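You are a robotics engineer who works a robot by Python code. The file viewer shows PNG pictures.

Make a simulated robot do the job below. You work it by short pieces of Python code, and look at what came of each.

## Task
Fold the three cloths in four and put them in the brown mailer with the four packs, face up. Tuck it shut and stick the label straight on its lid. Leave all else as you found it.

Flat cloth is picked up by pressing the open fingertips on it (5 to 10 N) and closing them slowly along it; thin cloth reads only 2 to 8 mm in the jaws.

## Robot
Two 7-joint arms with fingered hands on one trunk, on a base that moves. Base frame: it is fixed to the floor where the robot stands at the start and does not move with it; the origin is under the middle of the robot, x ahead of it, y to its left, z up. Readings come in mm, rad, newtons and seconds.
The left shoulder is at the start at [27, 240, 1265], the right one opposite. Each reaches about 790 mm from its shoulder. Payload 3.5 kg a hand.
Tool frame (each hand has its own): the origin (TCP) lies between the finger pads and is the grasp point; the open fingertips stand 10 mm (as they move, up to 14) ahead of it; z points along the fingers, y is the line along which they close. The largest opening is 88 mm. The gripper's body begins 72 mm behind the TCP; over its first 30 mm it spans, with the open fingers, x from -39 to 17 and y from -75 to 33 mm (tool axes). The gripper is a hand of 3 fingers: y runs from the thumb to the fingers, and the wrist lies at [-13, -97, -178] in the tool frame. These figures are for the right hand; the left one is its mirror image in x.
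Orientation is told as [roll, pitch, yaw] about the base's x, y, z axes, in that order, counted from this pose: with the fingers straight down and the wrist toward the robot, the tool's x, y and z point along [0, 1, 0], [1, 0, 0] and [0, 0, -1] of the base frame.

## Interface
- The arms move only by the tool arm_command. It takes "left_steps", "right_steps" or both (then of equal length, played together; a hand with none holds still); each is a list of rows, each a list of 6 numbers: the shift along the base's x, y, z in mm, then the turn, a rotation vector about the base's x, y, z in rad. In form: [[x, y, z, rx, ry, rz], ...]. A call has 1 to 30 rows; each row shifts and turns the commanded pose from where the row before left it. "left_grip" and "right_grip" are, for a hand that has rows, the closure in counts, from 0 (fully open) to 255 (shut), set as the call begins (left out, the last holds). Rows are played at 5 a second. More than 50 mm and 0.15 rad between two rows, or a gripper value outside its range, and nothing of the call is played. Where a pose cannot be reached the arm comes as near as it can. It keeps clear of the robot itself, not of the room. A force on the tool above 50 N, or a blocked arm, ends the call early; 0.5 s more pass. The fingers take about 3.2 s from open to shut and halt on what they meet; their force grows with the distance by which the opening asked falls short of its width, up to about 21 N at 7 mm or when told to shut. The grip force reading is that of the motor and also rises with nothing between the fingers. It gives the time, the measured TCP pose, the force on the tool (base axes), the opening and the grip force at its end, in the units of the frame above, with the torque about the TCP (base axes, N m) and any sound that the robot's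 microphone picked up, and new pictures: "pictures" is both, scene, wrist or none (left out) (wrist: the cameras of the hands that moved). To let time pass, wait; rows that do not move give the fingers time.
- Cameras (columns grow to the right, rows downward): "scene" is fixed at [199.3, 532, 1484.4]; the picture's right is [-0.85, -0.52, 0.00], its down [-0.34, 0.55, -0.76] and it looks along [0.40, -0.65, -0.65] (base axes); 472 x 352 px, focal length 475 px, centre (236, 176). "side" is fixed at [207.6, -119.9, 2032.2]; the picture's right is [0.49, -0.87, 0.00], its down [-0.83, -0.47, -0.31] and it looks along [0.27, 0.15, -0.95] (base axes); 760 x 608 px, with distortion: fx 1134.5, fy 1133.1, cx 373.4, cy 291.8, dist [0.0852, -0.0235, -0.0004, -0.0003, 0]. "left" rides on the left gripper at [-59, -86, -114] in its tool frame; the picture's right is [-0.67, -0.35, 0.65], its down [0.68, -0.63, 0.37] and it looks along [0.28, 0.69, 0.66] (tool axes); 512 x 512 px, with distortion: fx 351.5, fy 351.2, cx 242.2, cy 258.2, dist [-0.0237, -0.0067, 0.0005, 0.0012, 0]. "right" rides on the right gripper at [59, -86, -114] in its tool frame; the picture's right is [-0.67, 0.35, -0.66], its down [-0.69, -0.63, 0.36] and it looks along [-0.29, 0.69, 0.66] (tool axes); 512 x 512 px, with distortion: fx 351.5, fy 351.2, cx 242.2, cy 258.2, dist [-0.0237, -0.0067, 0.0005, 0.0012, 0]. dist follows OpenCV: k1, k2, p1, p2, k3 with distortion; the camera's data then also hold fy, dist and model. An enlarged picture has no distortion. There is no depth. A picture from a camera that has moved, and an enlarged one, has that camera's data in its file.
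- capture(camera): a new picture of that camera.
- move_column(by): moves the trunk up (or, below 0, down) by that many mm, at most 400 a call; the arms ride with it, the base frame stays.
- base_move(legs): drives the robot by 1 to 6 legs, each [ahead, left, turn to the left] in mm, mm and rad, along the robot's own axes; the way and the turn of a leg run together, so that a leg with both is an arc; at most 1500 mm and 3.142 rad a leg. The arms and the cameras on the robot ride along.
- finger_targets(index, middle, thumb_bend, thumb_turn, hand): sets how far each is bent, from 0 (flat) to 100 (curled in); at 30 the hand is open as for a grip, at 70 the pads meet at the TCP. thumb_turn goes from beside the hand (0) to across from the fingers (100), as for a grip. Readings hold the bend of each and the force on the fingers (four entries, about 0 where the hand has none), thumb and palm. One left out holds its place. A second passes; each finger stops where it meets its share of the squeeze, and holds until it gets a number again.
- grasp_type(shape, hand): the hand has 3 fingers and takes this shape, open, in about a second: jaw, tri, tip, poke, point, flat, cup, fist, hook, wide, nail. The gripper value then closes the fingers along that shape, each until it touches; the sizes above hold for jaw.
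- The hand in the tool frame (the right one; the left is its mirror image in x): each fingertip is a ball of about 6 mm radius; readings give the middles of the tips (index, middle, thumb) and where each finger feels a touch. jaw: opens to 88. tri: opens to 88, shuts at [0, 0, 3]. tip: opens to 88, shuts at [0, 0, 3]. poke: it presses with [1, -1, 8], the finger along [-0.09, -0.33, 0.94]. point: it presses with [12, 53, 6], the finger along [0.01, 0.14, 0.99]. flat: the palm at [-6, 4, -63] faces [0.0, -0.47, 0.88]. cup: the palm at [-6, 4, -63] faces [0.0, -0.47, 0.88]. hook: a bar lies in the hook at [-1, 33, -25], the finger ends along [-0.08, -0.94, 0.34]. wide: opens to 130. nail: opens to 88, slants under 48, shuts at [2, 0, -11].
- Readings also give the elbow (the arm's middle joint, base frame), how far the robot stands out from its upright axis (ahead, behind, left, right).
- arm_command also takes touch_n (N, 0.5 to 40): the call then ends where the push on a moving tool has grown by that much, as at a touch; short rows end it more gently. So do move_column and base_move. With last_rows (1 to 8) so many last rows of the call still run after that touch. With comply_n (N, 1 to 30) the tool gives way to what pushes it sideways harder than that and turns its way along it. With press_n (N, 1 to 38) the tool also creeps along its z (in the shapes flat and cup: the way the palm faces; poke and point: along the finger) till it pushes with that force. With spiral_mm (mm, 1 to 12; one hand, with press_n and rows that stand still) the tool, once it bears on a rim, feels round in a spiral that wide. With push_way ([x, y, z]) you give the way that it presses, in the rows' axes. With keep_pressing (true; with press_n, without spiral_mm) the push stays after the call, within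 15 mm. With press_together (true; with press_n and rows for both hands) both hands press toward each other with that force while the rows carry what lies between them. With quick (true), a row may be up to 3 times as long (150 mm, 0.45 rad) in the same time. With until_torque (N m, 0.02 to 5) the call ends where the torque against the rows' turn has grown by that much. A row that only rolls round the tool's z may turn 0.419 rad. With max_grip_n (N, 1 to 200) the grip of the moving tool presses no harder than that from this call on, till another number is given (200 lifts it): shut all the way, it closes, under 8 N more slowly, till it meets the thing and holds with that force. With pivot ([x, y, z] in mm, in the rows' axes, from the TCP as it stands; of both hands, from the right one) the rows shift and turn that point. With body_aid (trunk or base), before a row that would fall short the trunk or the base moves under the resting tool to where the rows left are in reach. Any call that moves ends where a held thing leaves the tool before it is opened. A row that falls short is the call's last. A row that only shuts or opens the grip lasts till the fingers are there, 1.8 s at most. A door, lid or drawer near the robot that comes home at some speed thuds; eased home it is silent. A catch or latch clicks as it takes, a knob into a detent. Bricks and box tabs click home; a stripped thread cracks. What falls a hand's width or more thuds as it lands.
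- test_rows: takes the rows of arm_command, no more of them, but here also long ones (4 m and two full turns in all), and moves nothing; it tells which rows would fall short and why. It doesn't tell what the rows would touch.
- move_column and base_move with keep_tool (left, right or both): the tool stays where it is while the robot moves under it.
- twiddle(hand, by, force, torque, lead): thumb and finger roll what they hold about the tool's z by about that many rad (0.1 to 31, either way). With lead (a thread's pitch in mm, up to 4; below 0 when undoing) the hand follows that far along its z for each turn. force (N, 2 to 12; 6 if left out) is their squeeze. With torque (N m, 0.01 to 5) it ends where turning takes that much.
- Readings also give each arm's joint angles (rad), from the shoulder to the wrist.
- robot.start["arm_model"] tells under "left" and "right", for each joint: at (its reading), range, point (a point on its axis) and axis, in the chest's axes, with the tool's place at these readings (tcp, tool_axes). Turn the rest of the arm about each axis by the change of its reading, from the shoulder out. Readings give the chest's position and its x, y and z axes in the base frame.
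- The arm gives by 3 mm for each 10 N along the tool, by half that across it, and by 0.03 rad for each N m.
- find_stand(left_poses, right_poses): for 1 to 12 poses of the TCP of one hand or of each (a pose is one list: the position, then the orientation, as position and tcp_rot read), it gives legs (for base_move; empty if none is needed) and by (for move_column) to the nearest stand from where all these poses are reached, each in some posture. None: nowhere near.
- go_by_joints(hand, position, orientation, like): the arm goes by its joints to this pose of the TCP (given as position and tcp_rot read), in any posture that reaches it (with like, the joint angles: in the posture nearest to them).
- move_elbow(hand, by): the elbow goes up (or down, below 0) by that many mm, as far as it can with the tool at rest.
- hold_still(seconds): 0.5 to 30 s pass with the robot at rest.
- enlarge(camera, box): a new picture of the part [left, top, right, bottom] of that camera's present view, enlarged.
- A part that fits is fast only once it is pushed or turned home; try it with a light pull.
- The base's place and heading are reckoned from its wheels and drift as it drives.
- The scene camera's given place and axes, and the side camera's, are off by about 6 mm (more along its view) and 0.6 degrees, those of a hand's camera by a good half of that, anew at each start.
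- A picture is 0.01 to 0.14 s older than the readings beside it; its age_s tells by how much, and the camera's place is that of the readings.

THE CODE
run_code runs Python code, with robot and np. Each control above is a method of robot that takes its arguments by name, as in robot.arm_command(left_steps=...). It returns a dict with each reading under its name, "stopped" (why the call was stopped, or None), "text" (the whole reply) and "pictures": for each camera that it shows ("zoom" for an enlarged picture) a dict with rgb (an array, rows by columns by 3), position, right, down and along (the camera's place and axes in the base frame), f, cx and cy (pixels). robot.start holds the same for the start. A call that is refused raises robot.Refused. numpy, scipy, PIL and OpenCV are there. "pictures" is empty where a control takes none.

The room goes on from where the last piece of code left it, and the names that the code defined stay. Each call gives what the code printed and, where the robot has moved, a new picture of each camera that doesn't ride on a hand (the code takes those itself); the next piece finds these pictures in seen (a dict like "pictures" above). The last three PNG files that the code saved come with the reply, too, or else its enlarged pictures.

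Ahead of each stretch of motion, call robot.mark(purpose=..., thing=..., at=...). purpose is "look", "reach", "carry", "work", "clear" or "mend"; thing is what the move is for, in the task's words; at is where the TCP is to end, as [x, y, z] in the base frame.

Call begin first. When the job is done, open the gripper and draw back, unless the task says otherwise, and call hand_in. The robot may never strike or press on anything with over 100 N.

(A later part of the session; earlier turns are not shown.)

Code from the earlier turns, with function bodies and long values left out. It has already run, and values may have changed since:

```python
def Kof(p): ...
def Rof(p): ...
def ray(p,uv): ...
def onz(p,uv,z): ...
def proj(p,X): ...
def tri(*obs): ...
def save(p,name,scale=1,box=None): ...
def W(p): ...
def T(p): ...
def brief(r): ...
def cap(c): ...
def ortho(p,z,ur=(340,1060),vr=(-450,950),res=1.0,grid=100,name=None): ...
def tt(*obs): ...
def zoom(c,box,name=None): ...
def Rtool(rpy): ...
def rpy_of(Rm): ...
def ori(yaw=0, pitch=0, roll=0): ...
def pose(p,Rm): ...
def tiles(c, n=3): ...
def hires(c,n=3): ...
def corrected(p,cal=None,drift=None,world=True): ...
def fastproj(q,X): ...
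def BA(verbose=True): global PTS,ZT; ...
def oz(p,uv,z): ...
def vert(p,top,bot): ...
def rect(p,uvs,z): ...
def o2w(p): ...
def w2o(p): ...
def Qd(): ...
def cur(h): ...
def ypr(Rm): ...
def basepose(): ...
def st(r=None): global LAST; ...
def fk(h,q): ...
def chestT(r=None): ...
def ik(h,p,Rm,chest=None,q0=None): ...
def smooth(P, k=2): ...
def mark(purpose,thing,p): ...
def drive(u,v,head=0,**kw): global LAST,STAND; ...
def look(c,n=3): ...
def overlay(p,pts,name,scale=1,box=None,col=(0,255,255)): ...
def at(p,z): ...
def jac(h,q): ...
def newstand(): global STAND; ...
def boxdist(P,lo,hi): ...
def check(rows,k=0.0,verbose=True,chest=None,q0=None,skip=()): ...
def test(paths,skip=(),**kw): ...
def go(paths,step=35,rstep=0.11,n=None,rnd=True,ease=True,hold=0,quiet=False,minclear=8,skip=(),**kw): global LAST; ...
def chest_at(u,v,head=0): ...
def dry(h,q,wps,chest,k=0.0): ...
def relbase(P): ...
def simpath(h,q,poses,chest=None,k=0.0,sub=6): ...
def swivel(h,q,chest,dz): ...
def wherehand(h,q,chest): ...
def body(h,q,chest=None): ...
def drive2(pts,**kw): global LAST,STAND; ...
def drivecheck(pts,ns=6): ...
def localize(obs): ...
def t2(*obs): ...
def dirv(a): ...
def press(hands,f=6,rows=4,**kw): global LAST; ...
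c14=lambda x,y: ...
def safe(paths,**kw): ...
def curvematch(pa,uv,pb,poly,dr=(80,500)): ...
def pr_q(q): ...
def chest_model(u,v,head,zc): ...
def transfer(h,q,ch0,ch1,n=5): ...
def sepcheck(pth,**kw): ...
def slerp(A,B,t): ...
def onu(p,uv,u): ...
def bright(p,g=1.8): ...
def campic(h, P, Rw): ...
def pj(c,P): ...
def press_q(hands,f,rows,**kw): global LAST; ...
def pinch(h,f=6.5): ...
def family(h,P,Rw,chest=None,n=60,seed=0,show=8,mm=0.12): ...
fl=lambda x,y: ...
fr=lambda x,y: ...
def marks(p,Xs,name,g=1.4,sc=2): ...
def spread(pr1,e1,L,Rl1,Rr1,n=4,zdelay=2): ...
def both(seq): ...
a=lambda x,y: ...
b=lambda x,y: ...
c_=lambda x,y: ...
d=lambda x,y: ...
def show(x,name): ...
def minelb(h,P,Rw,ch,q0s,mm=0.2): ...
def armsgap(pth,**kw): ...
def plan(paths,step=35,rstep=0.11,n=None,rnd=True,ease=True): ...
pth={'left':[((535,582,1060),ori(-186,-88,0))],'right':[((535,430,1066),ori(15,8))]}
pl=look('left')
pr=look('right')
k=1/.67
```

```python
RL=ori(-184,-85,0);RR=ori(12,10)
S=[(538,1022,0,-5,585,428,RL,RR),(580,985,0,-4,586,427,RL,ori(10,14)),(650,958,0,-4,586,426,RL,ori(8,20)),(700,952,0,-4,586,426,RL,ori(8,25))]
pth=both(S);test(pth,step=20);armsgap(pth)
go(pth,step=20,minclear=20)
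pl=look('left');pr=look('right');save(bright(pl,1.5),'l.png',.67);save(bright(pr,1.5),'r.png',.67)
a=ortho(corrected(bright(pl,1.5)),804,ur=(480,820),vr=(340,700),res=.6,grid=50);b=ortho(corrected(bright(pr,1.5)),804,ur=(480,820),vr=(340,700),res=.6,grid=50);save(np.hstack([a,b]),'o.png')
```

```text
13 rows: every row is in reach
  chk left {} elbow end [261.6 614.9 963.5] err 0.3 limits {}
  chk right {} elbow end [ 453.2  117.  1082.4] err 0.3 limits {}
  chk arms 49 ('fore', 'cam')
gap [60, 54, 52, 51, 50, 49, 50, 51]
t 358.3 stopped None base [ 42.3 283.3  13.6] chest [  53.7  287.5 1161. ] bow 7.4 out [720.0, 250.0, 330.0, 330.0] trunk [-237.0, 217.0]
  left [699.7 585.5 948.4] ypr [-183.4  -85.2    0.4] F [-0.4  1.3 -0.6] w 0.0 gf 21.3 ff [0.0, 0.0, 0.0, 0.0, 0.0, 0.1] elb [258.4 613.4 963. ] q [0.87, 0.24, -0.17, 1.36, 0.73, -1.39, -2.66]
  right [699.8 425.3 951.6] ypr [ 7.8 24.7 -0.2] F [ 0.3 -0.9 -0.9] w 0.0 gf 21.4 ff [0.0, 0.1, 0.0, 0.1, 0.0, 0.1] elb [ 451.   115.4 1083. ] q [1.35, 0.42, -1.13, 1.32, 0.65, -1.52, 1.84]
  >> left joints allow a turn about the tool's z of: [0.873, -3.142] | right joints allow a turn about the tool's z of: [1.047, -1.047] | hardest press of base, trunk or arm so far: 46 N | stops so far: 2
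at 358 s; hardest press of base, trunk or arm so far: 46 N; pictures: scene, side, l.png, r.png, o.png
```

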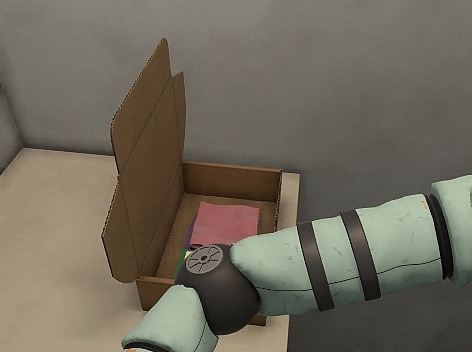

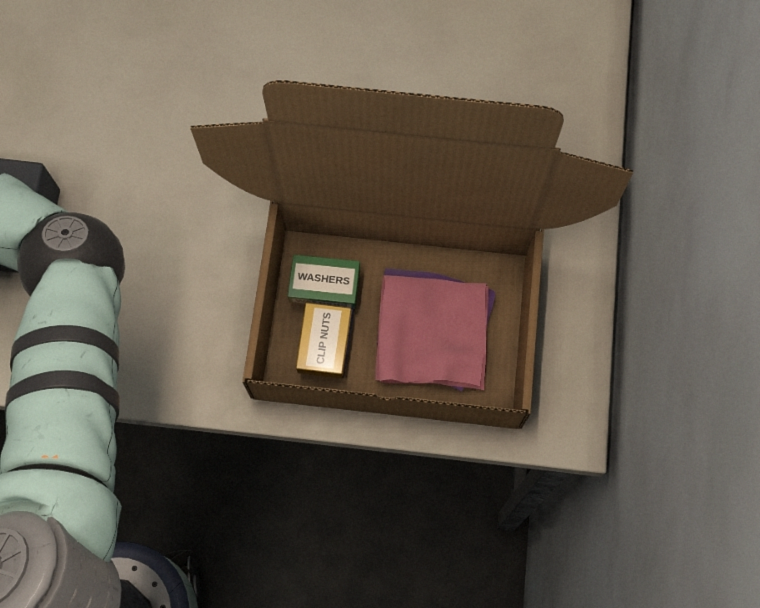

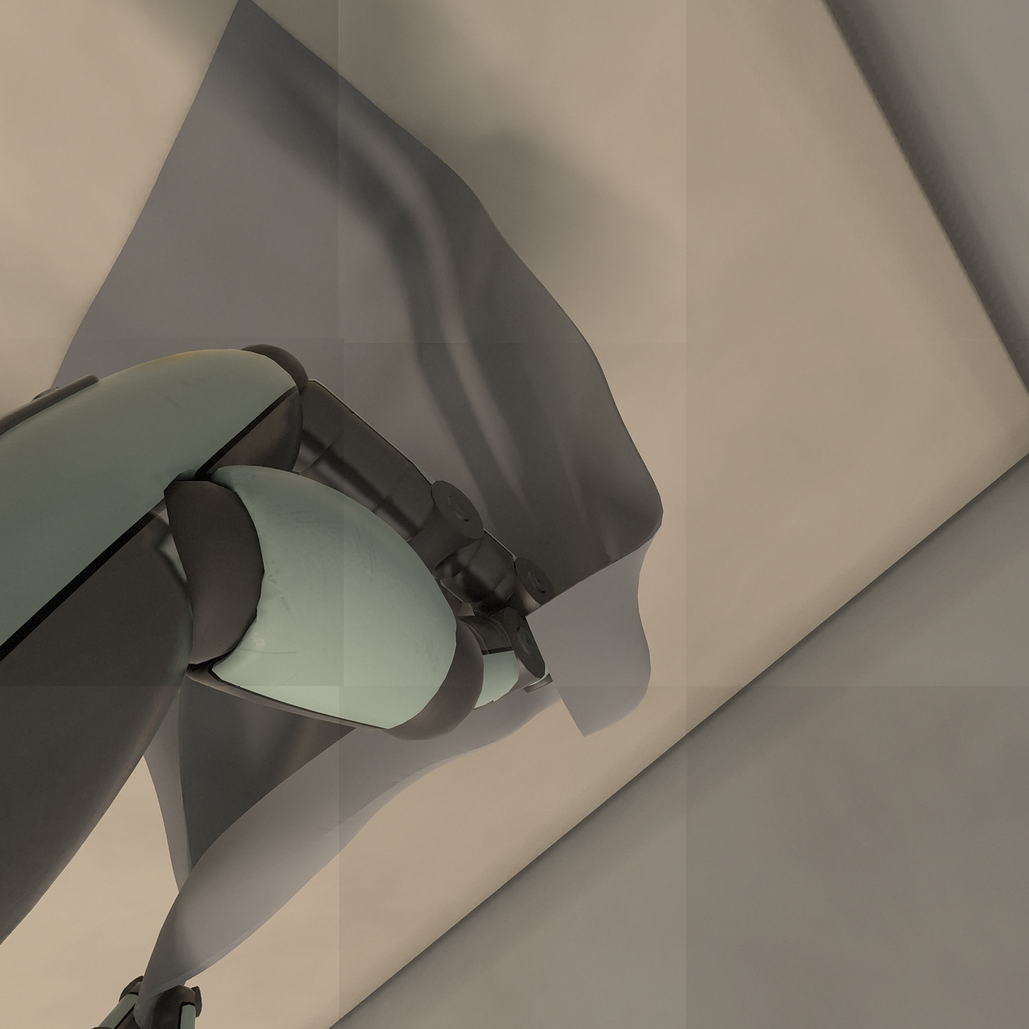

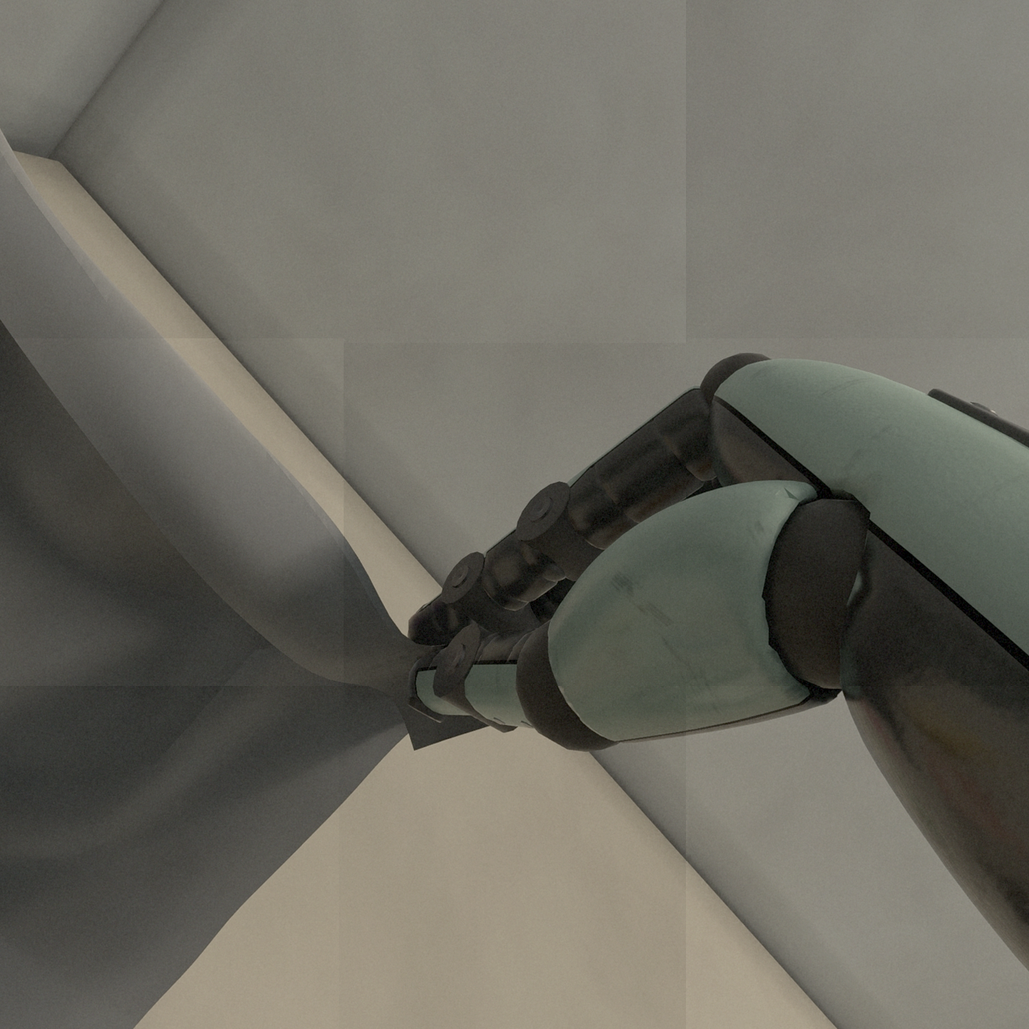

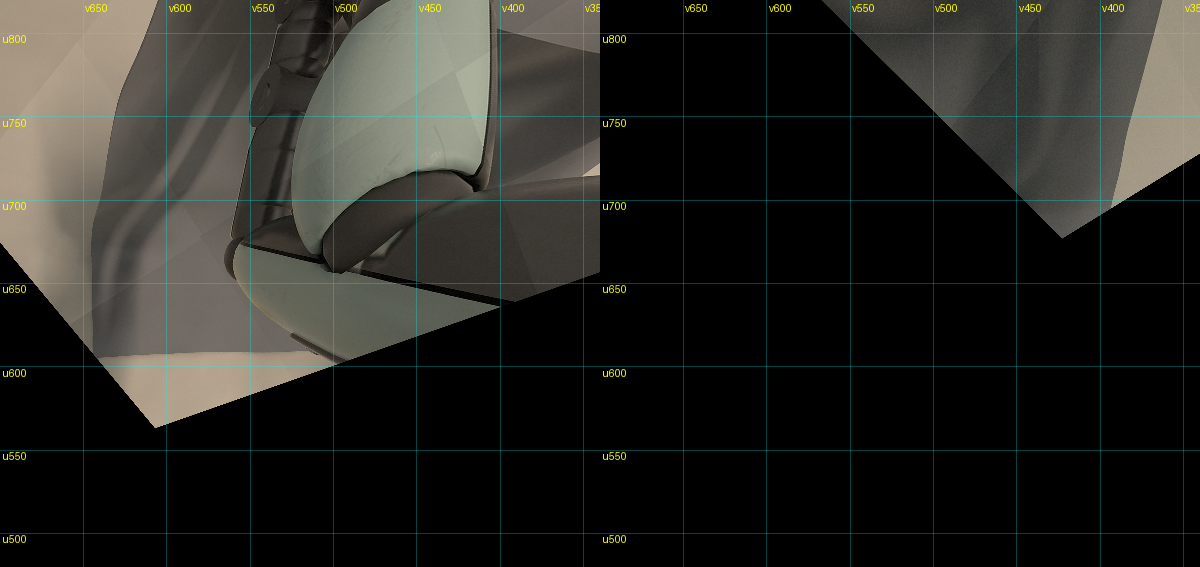

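```python
S=[(735,918,0,-3,586,426,ori(-184,-85),ori(7,28)),(752,890,0,-2,586,426,ori(-184,-82),ori(6,28)),(722,890,-5,0,586,426,ori(-184,-74),ori(5,22)),(685,868,-12,2,586,426,ori(-184,-62),ori(4,12)),(668,846,-22,4,586,426,ori(-184,-52),ori(3,5))]
pth=both(S);test(pth,step=18);armsgap(pth,step=18);sepcheck(pth,step=18)
```

```text
12 rows: every row is in reach
  chk left {} elbow end [283.3 591.5 979.6] err 0.1 limits {}
  chk right {'disp': (59, 'palm')} elbow end [ 434.4  150.  1050.8] err 0.1 limits {}
  chk arms 35 ('wrist', 'cam')
gap [49, 49, 49, 49, 48, 46, 44, 42, 40, 38, 36, 35]
sep [160. 160. 160. 160. 160. 160. 160. 160. 160. 161. 161. 162.]
at 358 s; hardest press of base, trunk or arm so far: 46 N; pictures: scene, side
```

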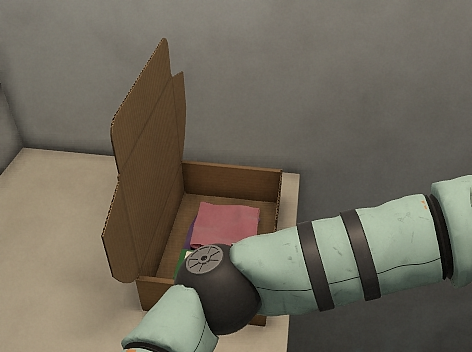

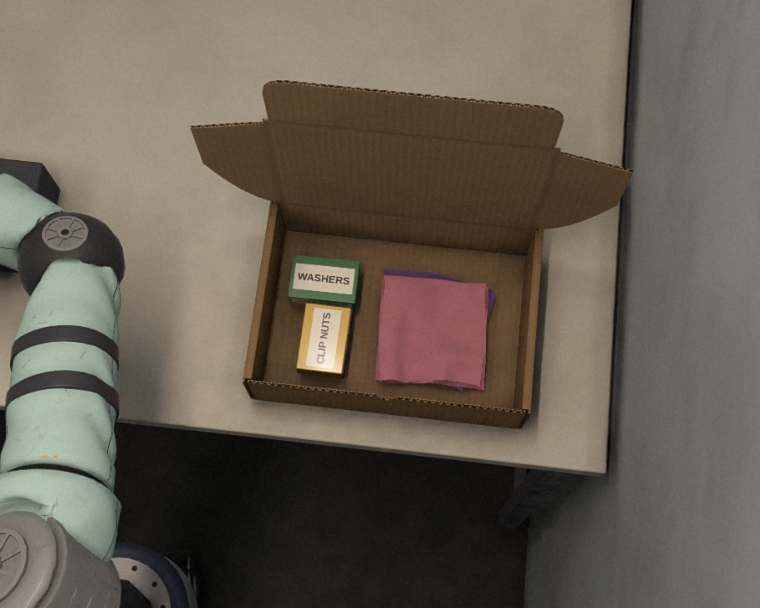

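```python
S=[(732,912,2,6,586,426,ori(-184,-85),ori(7,28)),(748,876,4,16,585,427,ori(-184,-82),ori(6,28)),(718,868,-6,20,585,427,ori(-184,-74),ori(5,22)),(688,852,-16,16,585,427,ori(-184,-62),ori(4,12)),(668,836,-23,9,585,427,ori(-184,-52),ori(3,5))]
pth=both(S);armsgap(pth,step=18);sepcheck(pth,step=18)
go(pth,step=18,minclear=20)
pl=look('left');pr=look('right');save(bright(pl,1.5),'l.png',.67);save(bright(pr,1.5),'r.png',.67)
a=ortho(corrected(bright(pl,1.5)),804,ur=(540,800),vr=(360,700),res=.5,grid=50);b=ortho(corrected(bright(pr,1.5)),804,ur=(540,800),vr=(360,700),res=.5,grid=50);save(np.hstack([a,b]),'o.png')
```

```text
gap [50, 50, 50, 51, 51, 50, 49, 47, 44, 41, 39, 36, 34]
sep [160. 160. 160. 160. 159. 159. 159. 159. 159. 160. 160. 160. 160.]
t 361.5 stopped None base [ 42.4 283.3  13.6] chest [  53.7  287.6 1161.2] bow 7.4 out [680.0, 250.0, 320.0, 310.0] trunk [-237.0, 217.0]
  left [645.1 585.6 844.5] ypr [-184.1  -51.9    0.1] F [ 1.   0.5 -0.5] w 0.0 gf 21.0 ff [0.1, 0.0, 0.0, 0.1, 0.0, 0.1] elb [278.6 604.7 983. ] q [0.97, 0.23, -0.22, 1.1, 1.03, -1.92, -2.46]
  right [668.5 427.2 836.3] ypr [3.  5.4 0.2] F [ 2.6  1.2 -0.1] w 0.0 gf 20.8 ff [0.0, 0.1, 0.0, 0.0, 0.1, 0.0] elb [ 429.8  149.6 1046. ] q [1.26, 0.26, -1.11, 1.04, 0.82, -1.45, 1.75]
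  >> left joints allow a turn about the tool's z of: [0.698, -2.793] | right joints allow a turn about the tool's z of: [0.698, -1.571] | hardest press of base, trunk or arm so far: 46 N | stops so far: 2
at 362 s; hardest press of base, trunk or arm so far: 46 N; pictures: scene, side, l.png, r.png, o.png
```

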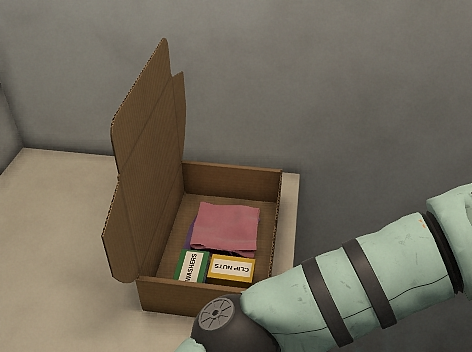

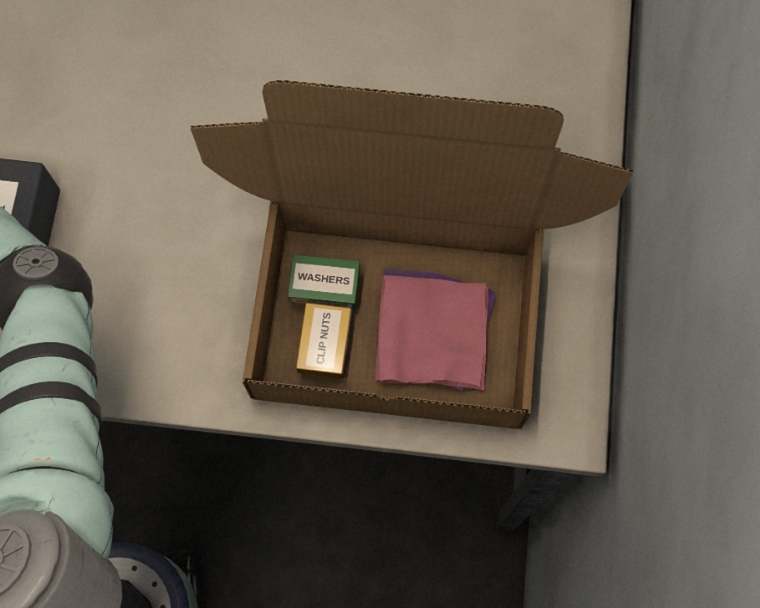

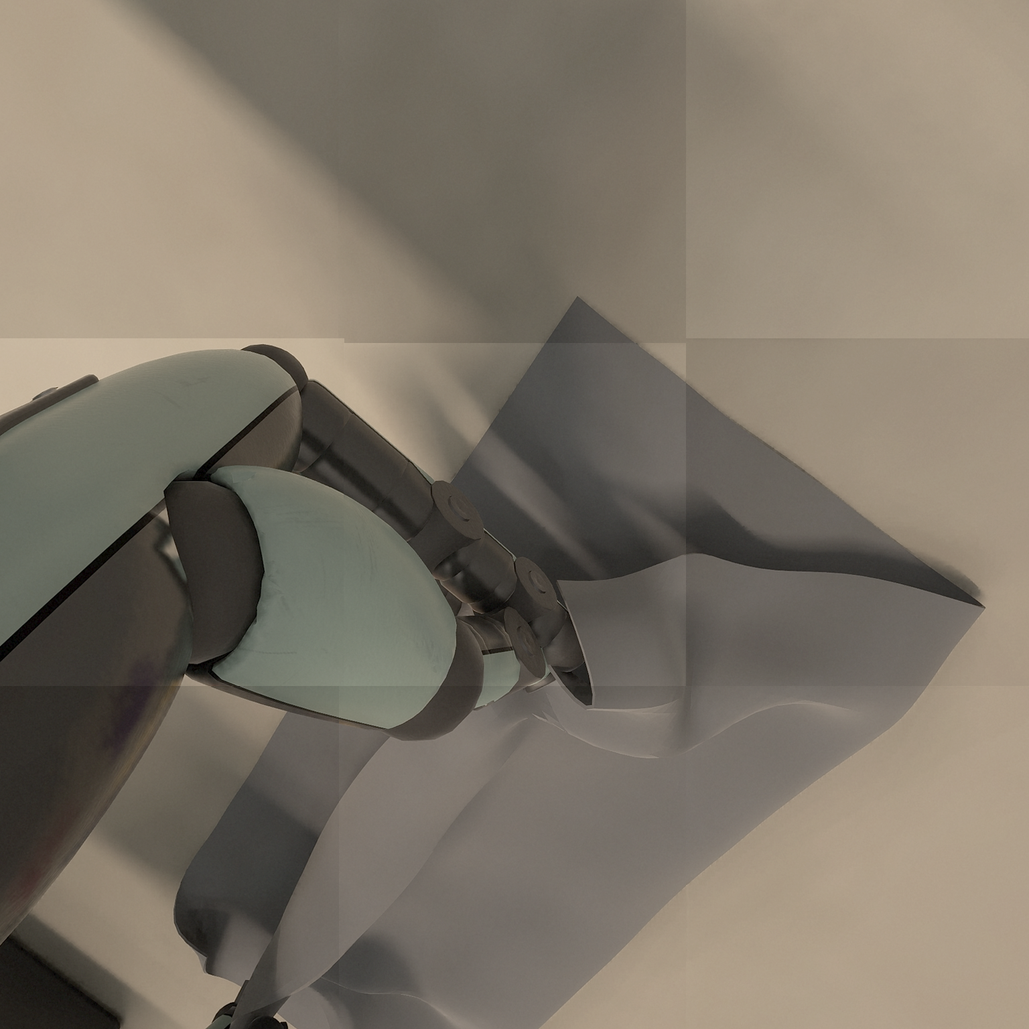

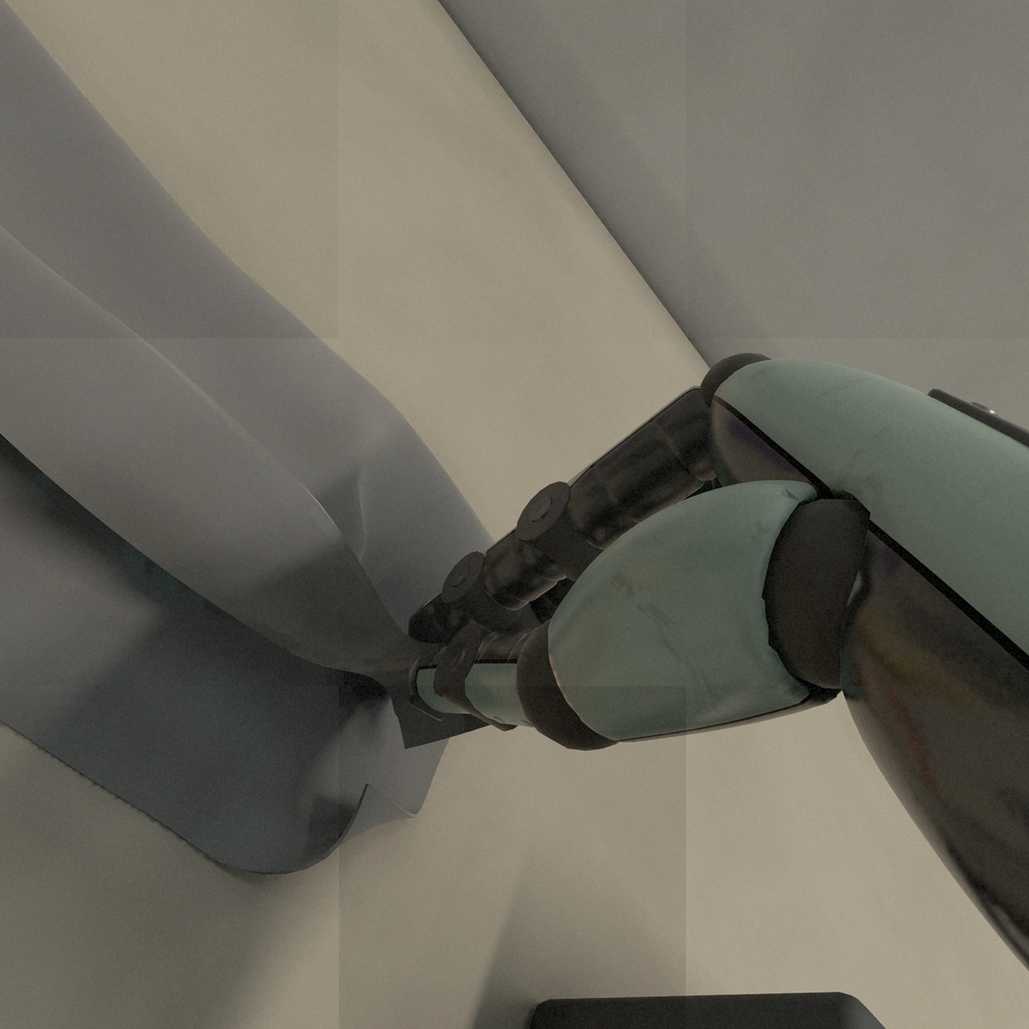

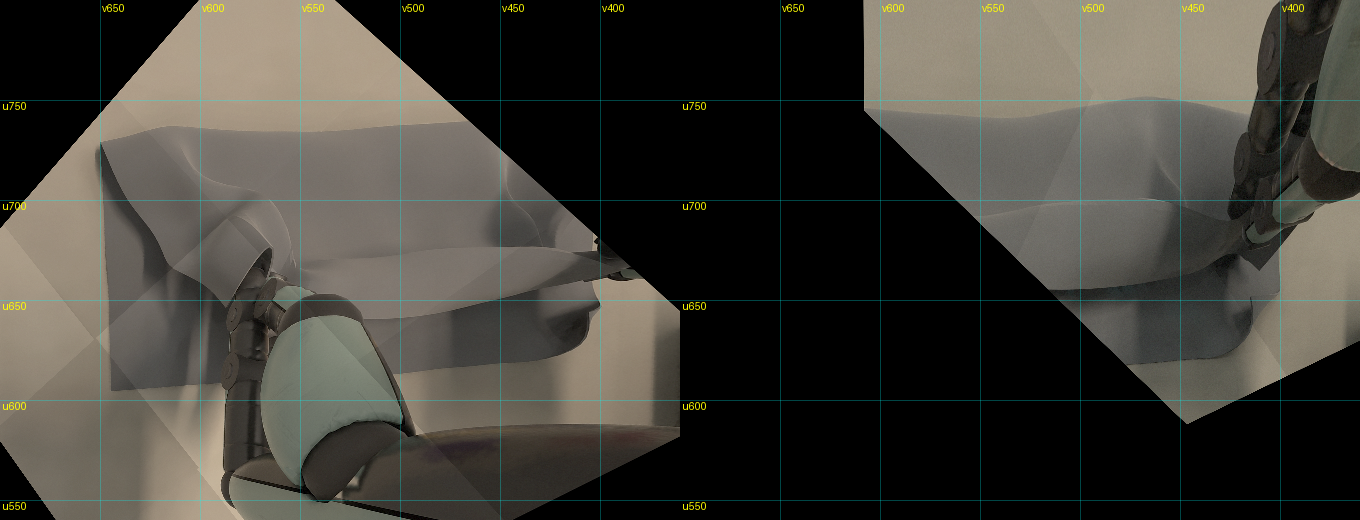

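```python
z=zoom('right',[120,310,260,450]);save(bright(z,2.2),'z.png',1.5)
z=zoom('left',[60,400,172,512]);save(bright(z,2.0),'z2.png',1.5)
z=zoom('left',[240,250,400,410]);save(bright(z,2.0),'z3.png',1.5)
```

```text
at 362 s; hardest press of base, trunk or arm so far: 46 N; pictures: z.png, z2.png, z3.png
```

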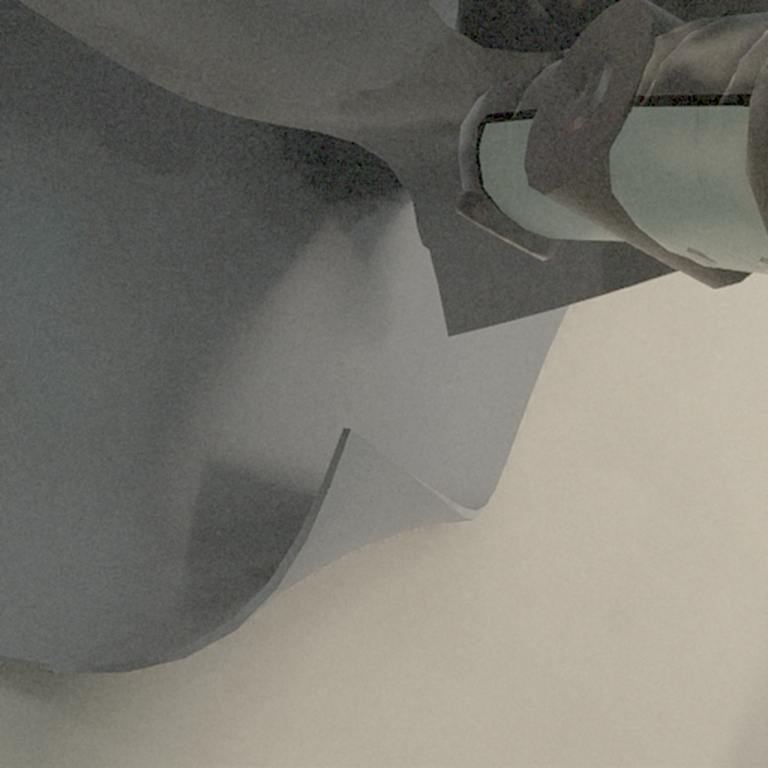

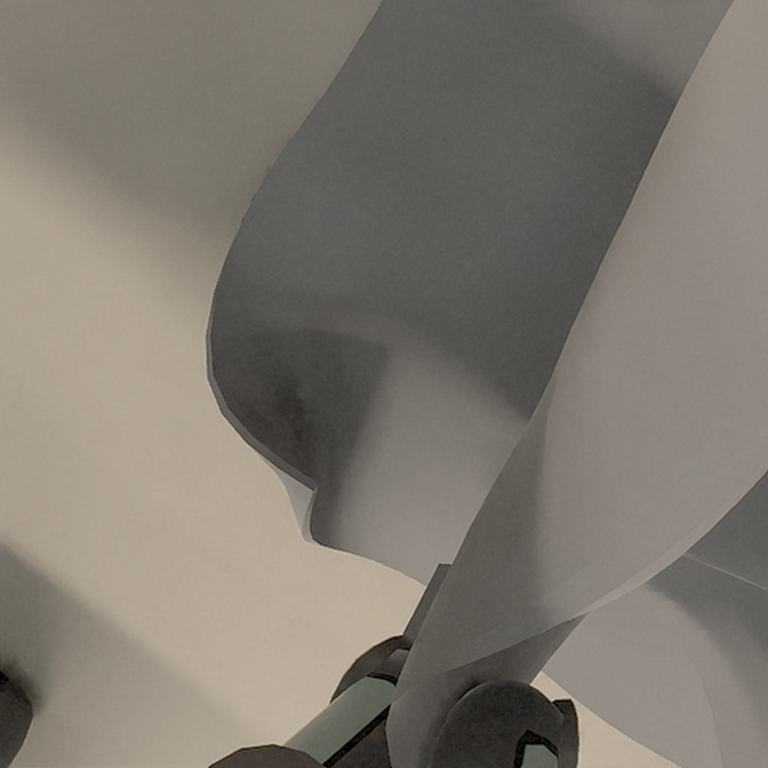

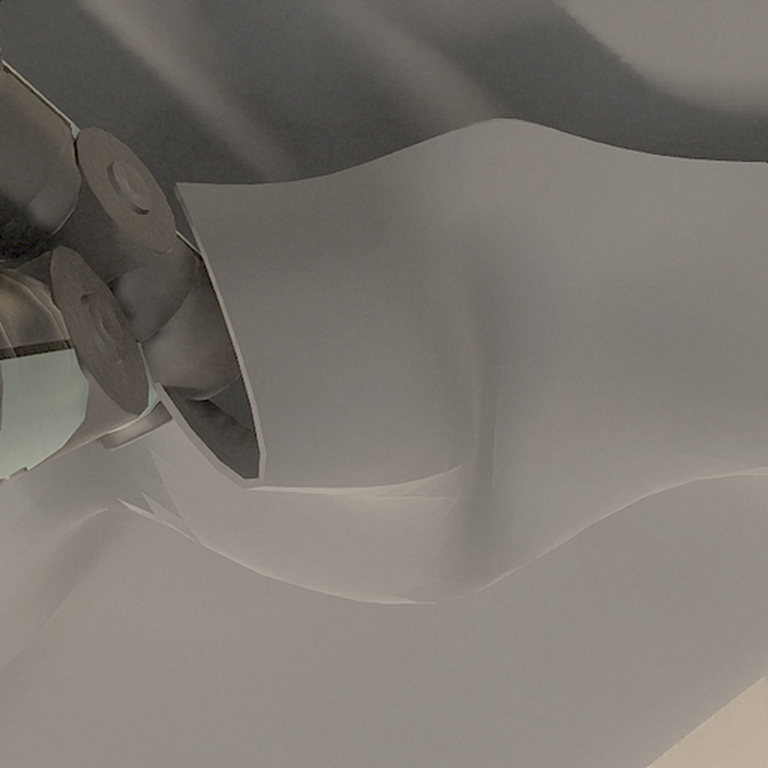

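```python
pth={'left':[((630,585,826),ori(-182,-48))],'right':[((668,426,818),ori(3,0))]};sepcheck(pth,step=10)
go(pth,step=10,minclear=10,quiet=True)
mark('clear','grey cloth',(600,590,880))
pth={'left':[((629,585,826),ori(-182,-48))],'right':[((649,425,817),ori(3,0))]}
go(pth,n=8,ease=False,left_grip=212,right_grip=142,minclear=5,hold=1)
pl=look('left');pr=look('right');save(bright(pl,1.5),'l.png',.67);save(bright(pr,1.5),'r.png',.67)
```

```text
sep [161. 162. 164.]
t 365.7 stopped None base [ 42.4 283.3  13.6] chest [  53.8  287.7 1160.7] bow 7.4 out [680.0, 250.0, 320.0, 310.0] trunk [-237.0, 217.0]
  left [628.5 585.3 826.3] ypr [-181.5  -47.9    0.4] F [1.3 0.2 0.7] w 13.2 gf 0.1 ff [0.0, 0.0, 0.0, 0.0, 0.1, 0.1] elb [274.8 600.9 976. ] q [0.94, 0.21, -0.22, 1.1, 1.05, -1.99, -2.38]
  right [648.4 425.  817.5] ypr [ 3.  -0.  -0.3] F [ 1.5  1.5 -0.4] w 40.3 gf 0.1 ff [0.1, 0.0, 0.0, 0.0, 0.0, 0.1] elb [ 427.5  149.5 1041. ] q [1.25, 0.25, -1.12, 1.04, 0.92, -1.48, 1.74]
  >> left joints allow a turn about the tool's z of: [0.698, -2.618] | right joints allow a turn about the tool's z of: [0.524, -1.571] | hardest press of base, trunk or arm so far: 46 N | stops so far: 2
at 366 s; hardest press of base, trunk or arm so far: 46 N; pictures: scene, side, l.png, r.png
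```

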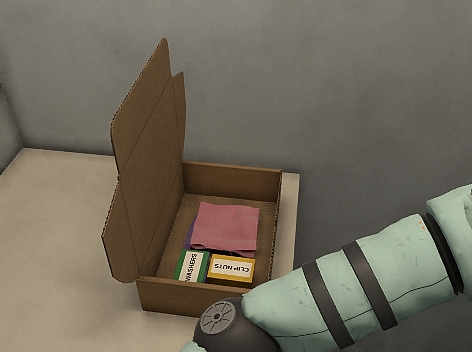

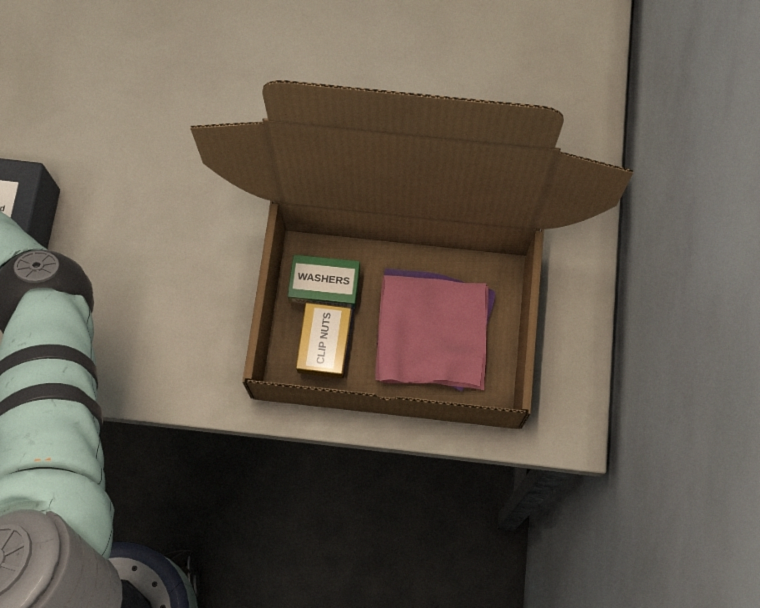

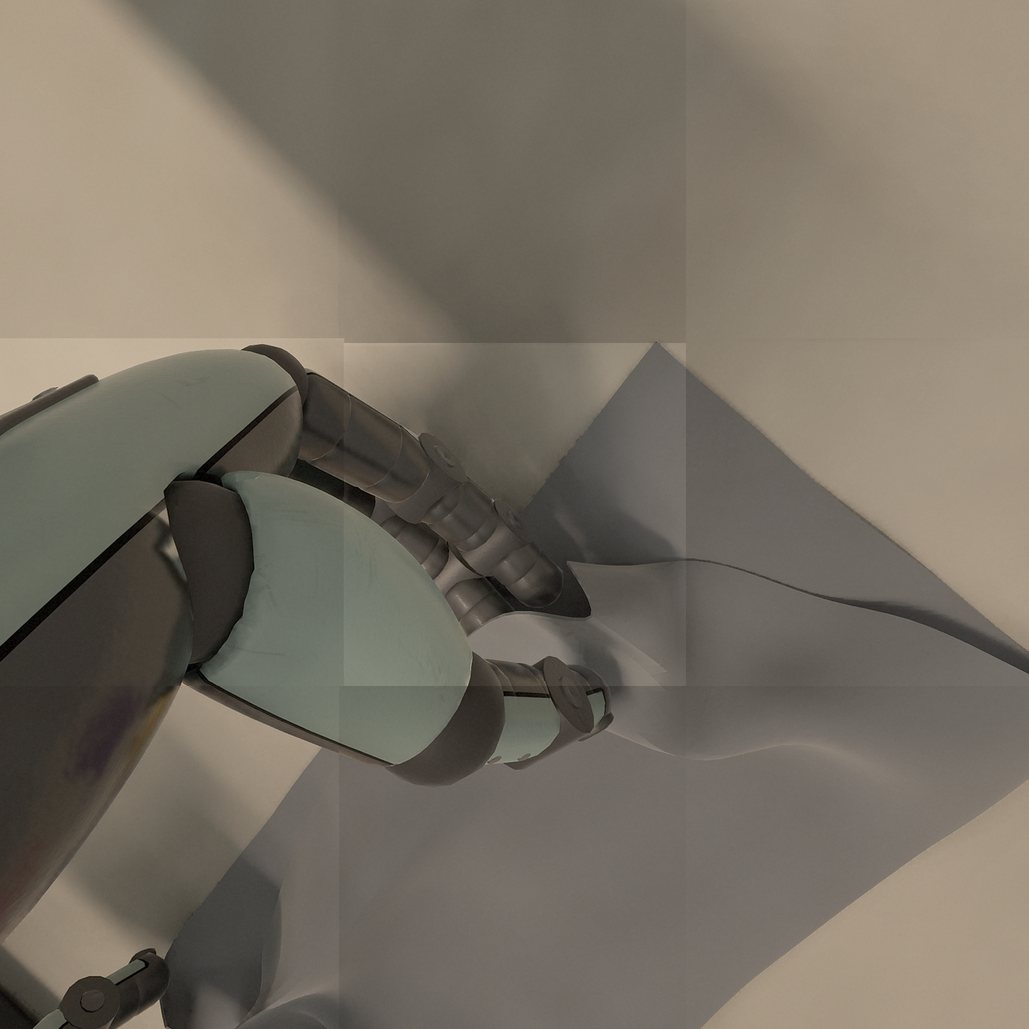

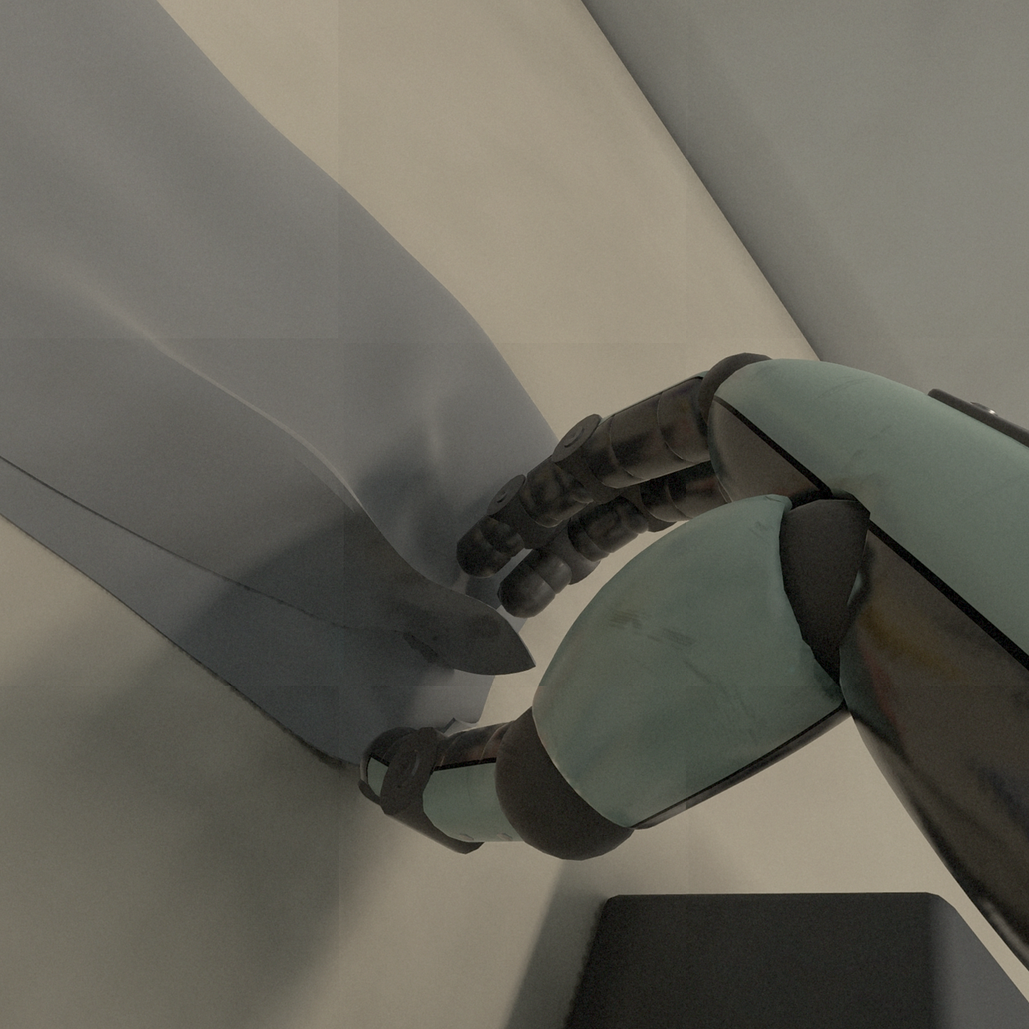

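```python
a=ortho(corrected(bright(pl,1.7)),805,ur=(570,770),vr=(380,680),res=.4,grid=20);b=ortho(corrected(bright(pr,1.7)),805,ur=(570,770),vr=(380,680),res=.4,grid=20);save(np.vstack([a,b]),'o.png')
z=zoom('right',[160,250,300,390]);save(bright(z,2.2),'z.png',1.5)
z=zoom('left',[230,220,390,380]);save(bright(z,2.0),'z3.png',1.5)
```

```text
at 366 s; hardest press of base, trunk or arm so far: 46 N; pictures: o.png, z.png, z3.png
```

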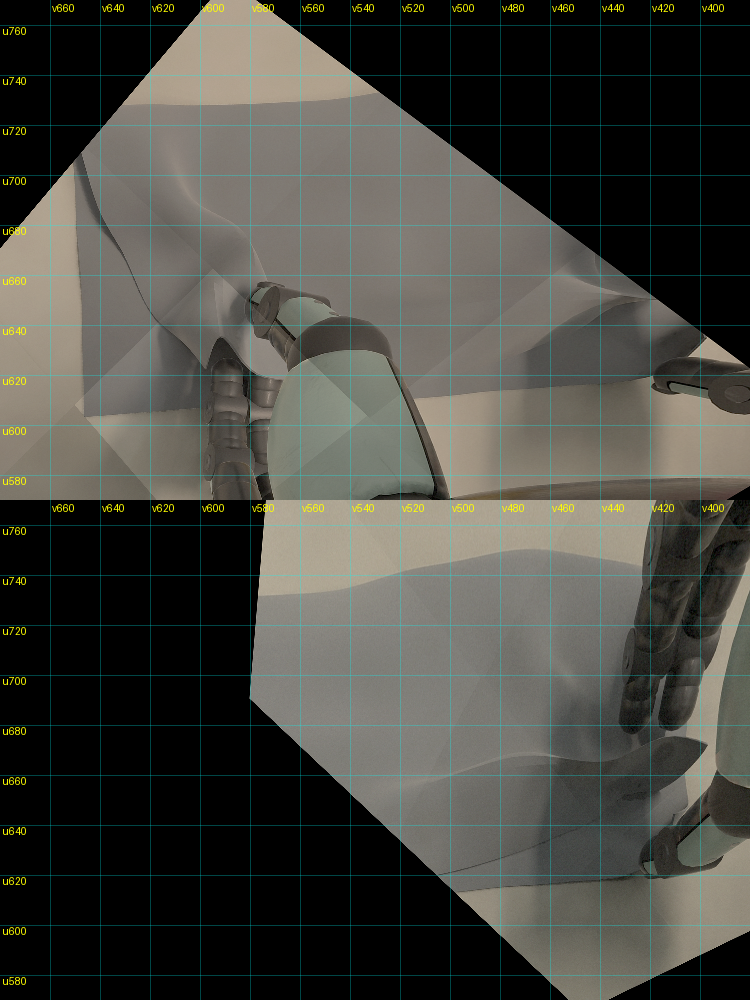

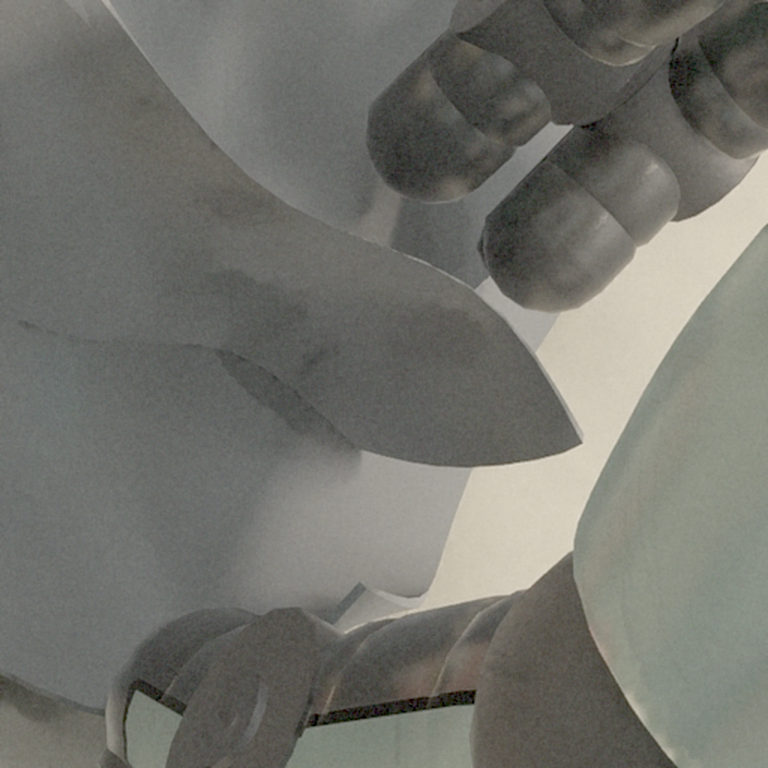

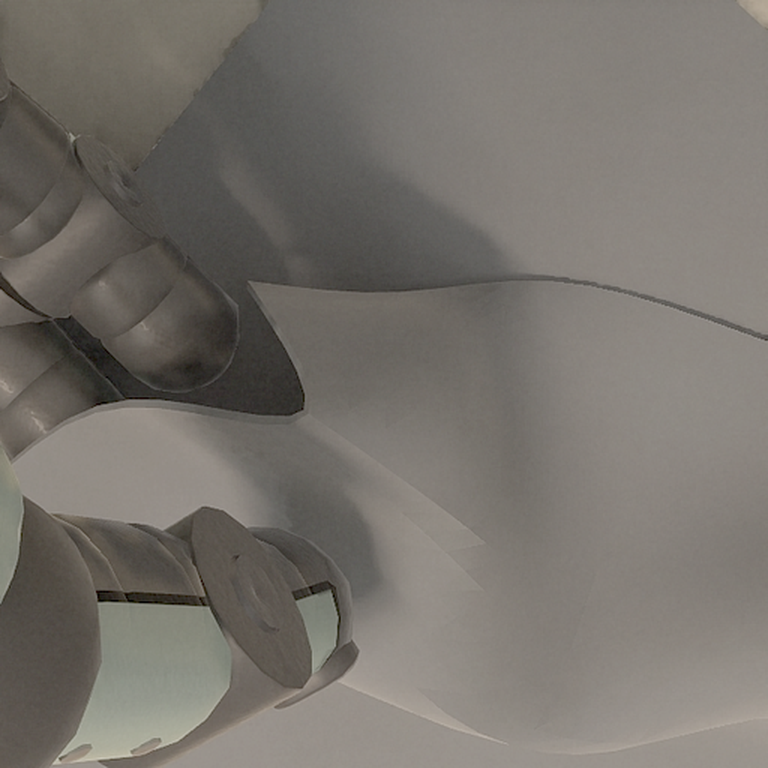

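```python
pth={'left':[((636,594,824),ori(-182,-48)),((634,615,823),ori(-182,-48)),((624,634,823),ori(-182,-48)),((598,640,828),ori(-182,-48)),((580,630,870),ori(-182,-55))],
     'right':[((637,424,817),ori(3,0)),((622,423,817),ori(3,0)),((605,422,817),ori(3,0)),((597,424,830),ori(3,0)),((600,430,875),ori(12,0))]}
test(pth,step=12);armsgap(pth,step=12)
go(pth,step=12,minclear=5)
pl=look('left');pr=look('right');save(bright(pl,1.5),'l.png',.67);save(bright(pr,1.5),'r.png',.67)
a=ortho(corrected(bright(pl,1.7)),805,ur=(570,770),vr=(380,680),res=.4,grid=20);b=ortho(corrected(bright(pr,1.7)),805,ur=(570,770),vr=(380,680),res=.4,grid=20);save(np.vstack([a,b]),'o.png')
```

```text
12 rows: every row is in reach
  chk left {'wallL': (42, 'cam'), 'table': (47, 'palm')} elbow end [225.2 638.8 940.2] err 0.3 limits {}
  chk right {'disp': (39, 'palm')} elbow end [ 440.7  118.2 1047.8] err 0.2 limits {}
  chk arms 39 ('wrist', 'cam')
gap [39, 54, 67, 76, 84, 87, 87, 87, 87, 86, 85, 85]
t 368.5 stopped None base [ 42.3 283.3  13.6] chest [  53.2  287.6 1161.3] bow 7.4 out [630.0, 250.0, 360.0, 320.0] trunk [-237.0, 217.0]
  left [579.3 630.  869.9] ypr [-183.1  -54.8   -1. ] F [-0.6  0.9 -1.1] w 13.2 gf 0.0 ff [0.0, 0.1, 0.0, 0.0, 0.1, 0.0] elb [223.1 635.1 940. ] q [0.74, 0.31, -0.12, 1.54, 1.17, -2.2, -2.31]
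  right [599.6 430.3 875.3] ypr [12.3 -0.1 -0.1] F [ 2.4 -1.3 -3.2] w 40.3 gf 0.0 ff [0.1, 0.0, 0.0, 0.0, 0.0, 0.1] elb [ 438.4  116.5 1049. ] q [1.24, 0.37, -1.07, 1.41, 1.04, -1.7, 1.76]
  >> left joints allow a turn about the tool's z of: [3.316, -2.618] | right joints allow a turn about the tool's z of: [1.222, -1.92] | hardest press of base, trunk or arm so far: 46 N | stops so far: 2
at 368 s; hardest press of base, trunk or arm so far: 46 N; pictures: scene, side, l.png, r.png, o.png
```

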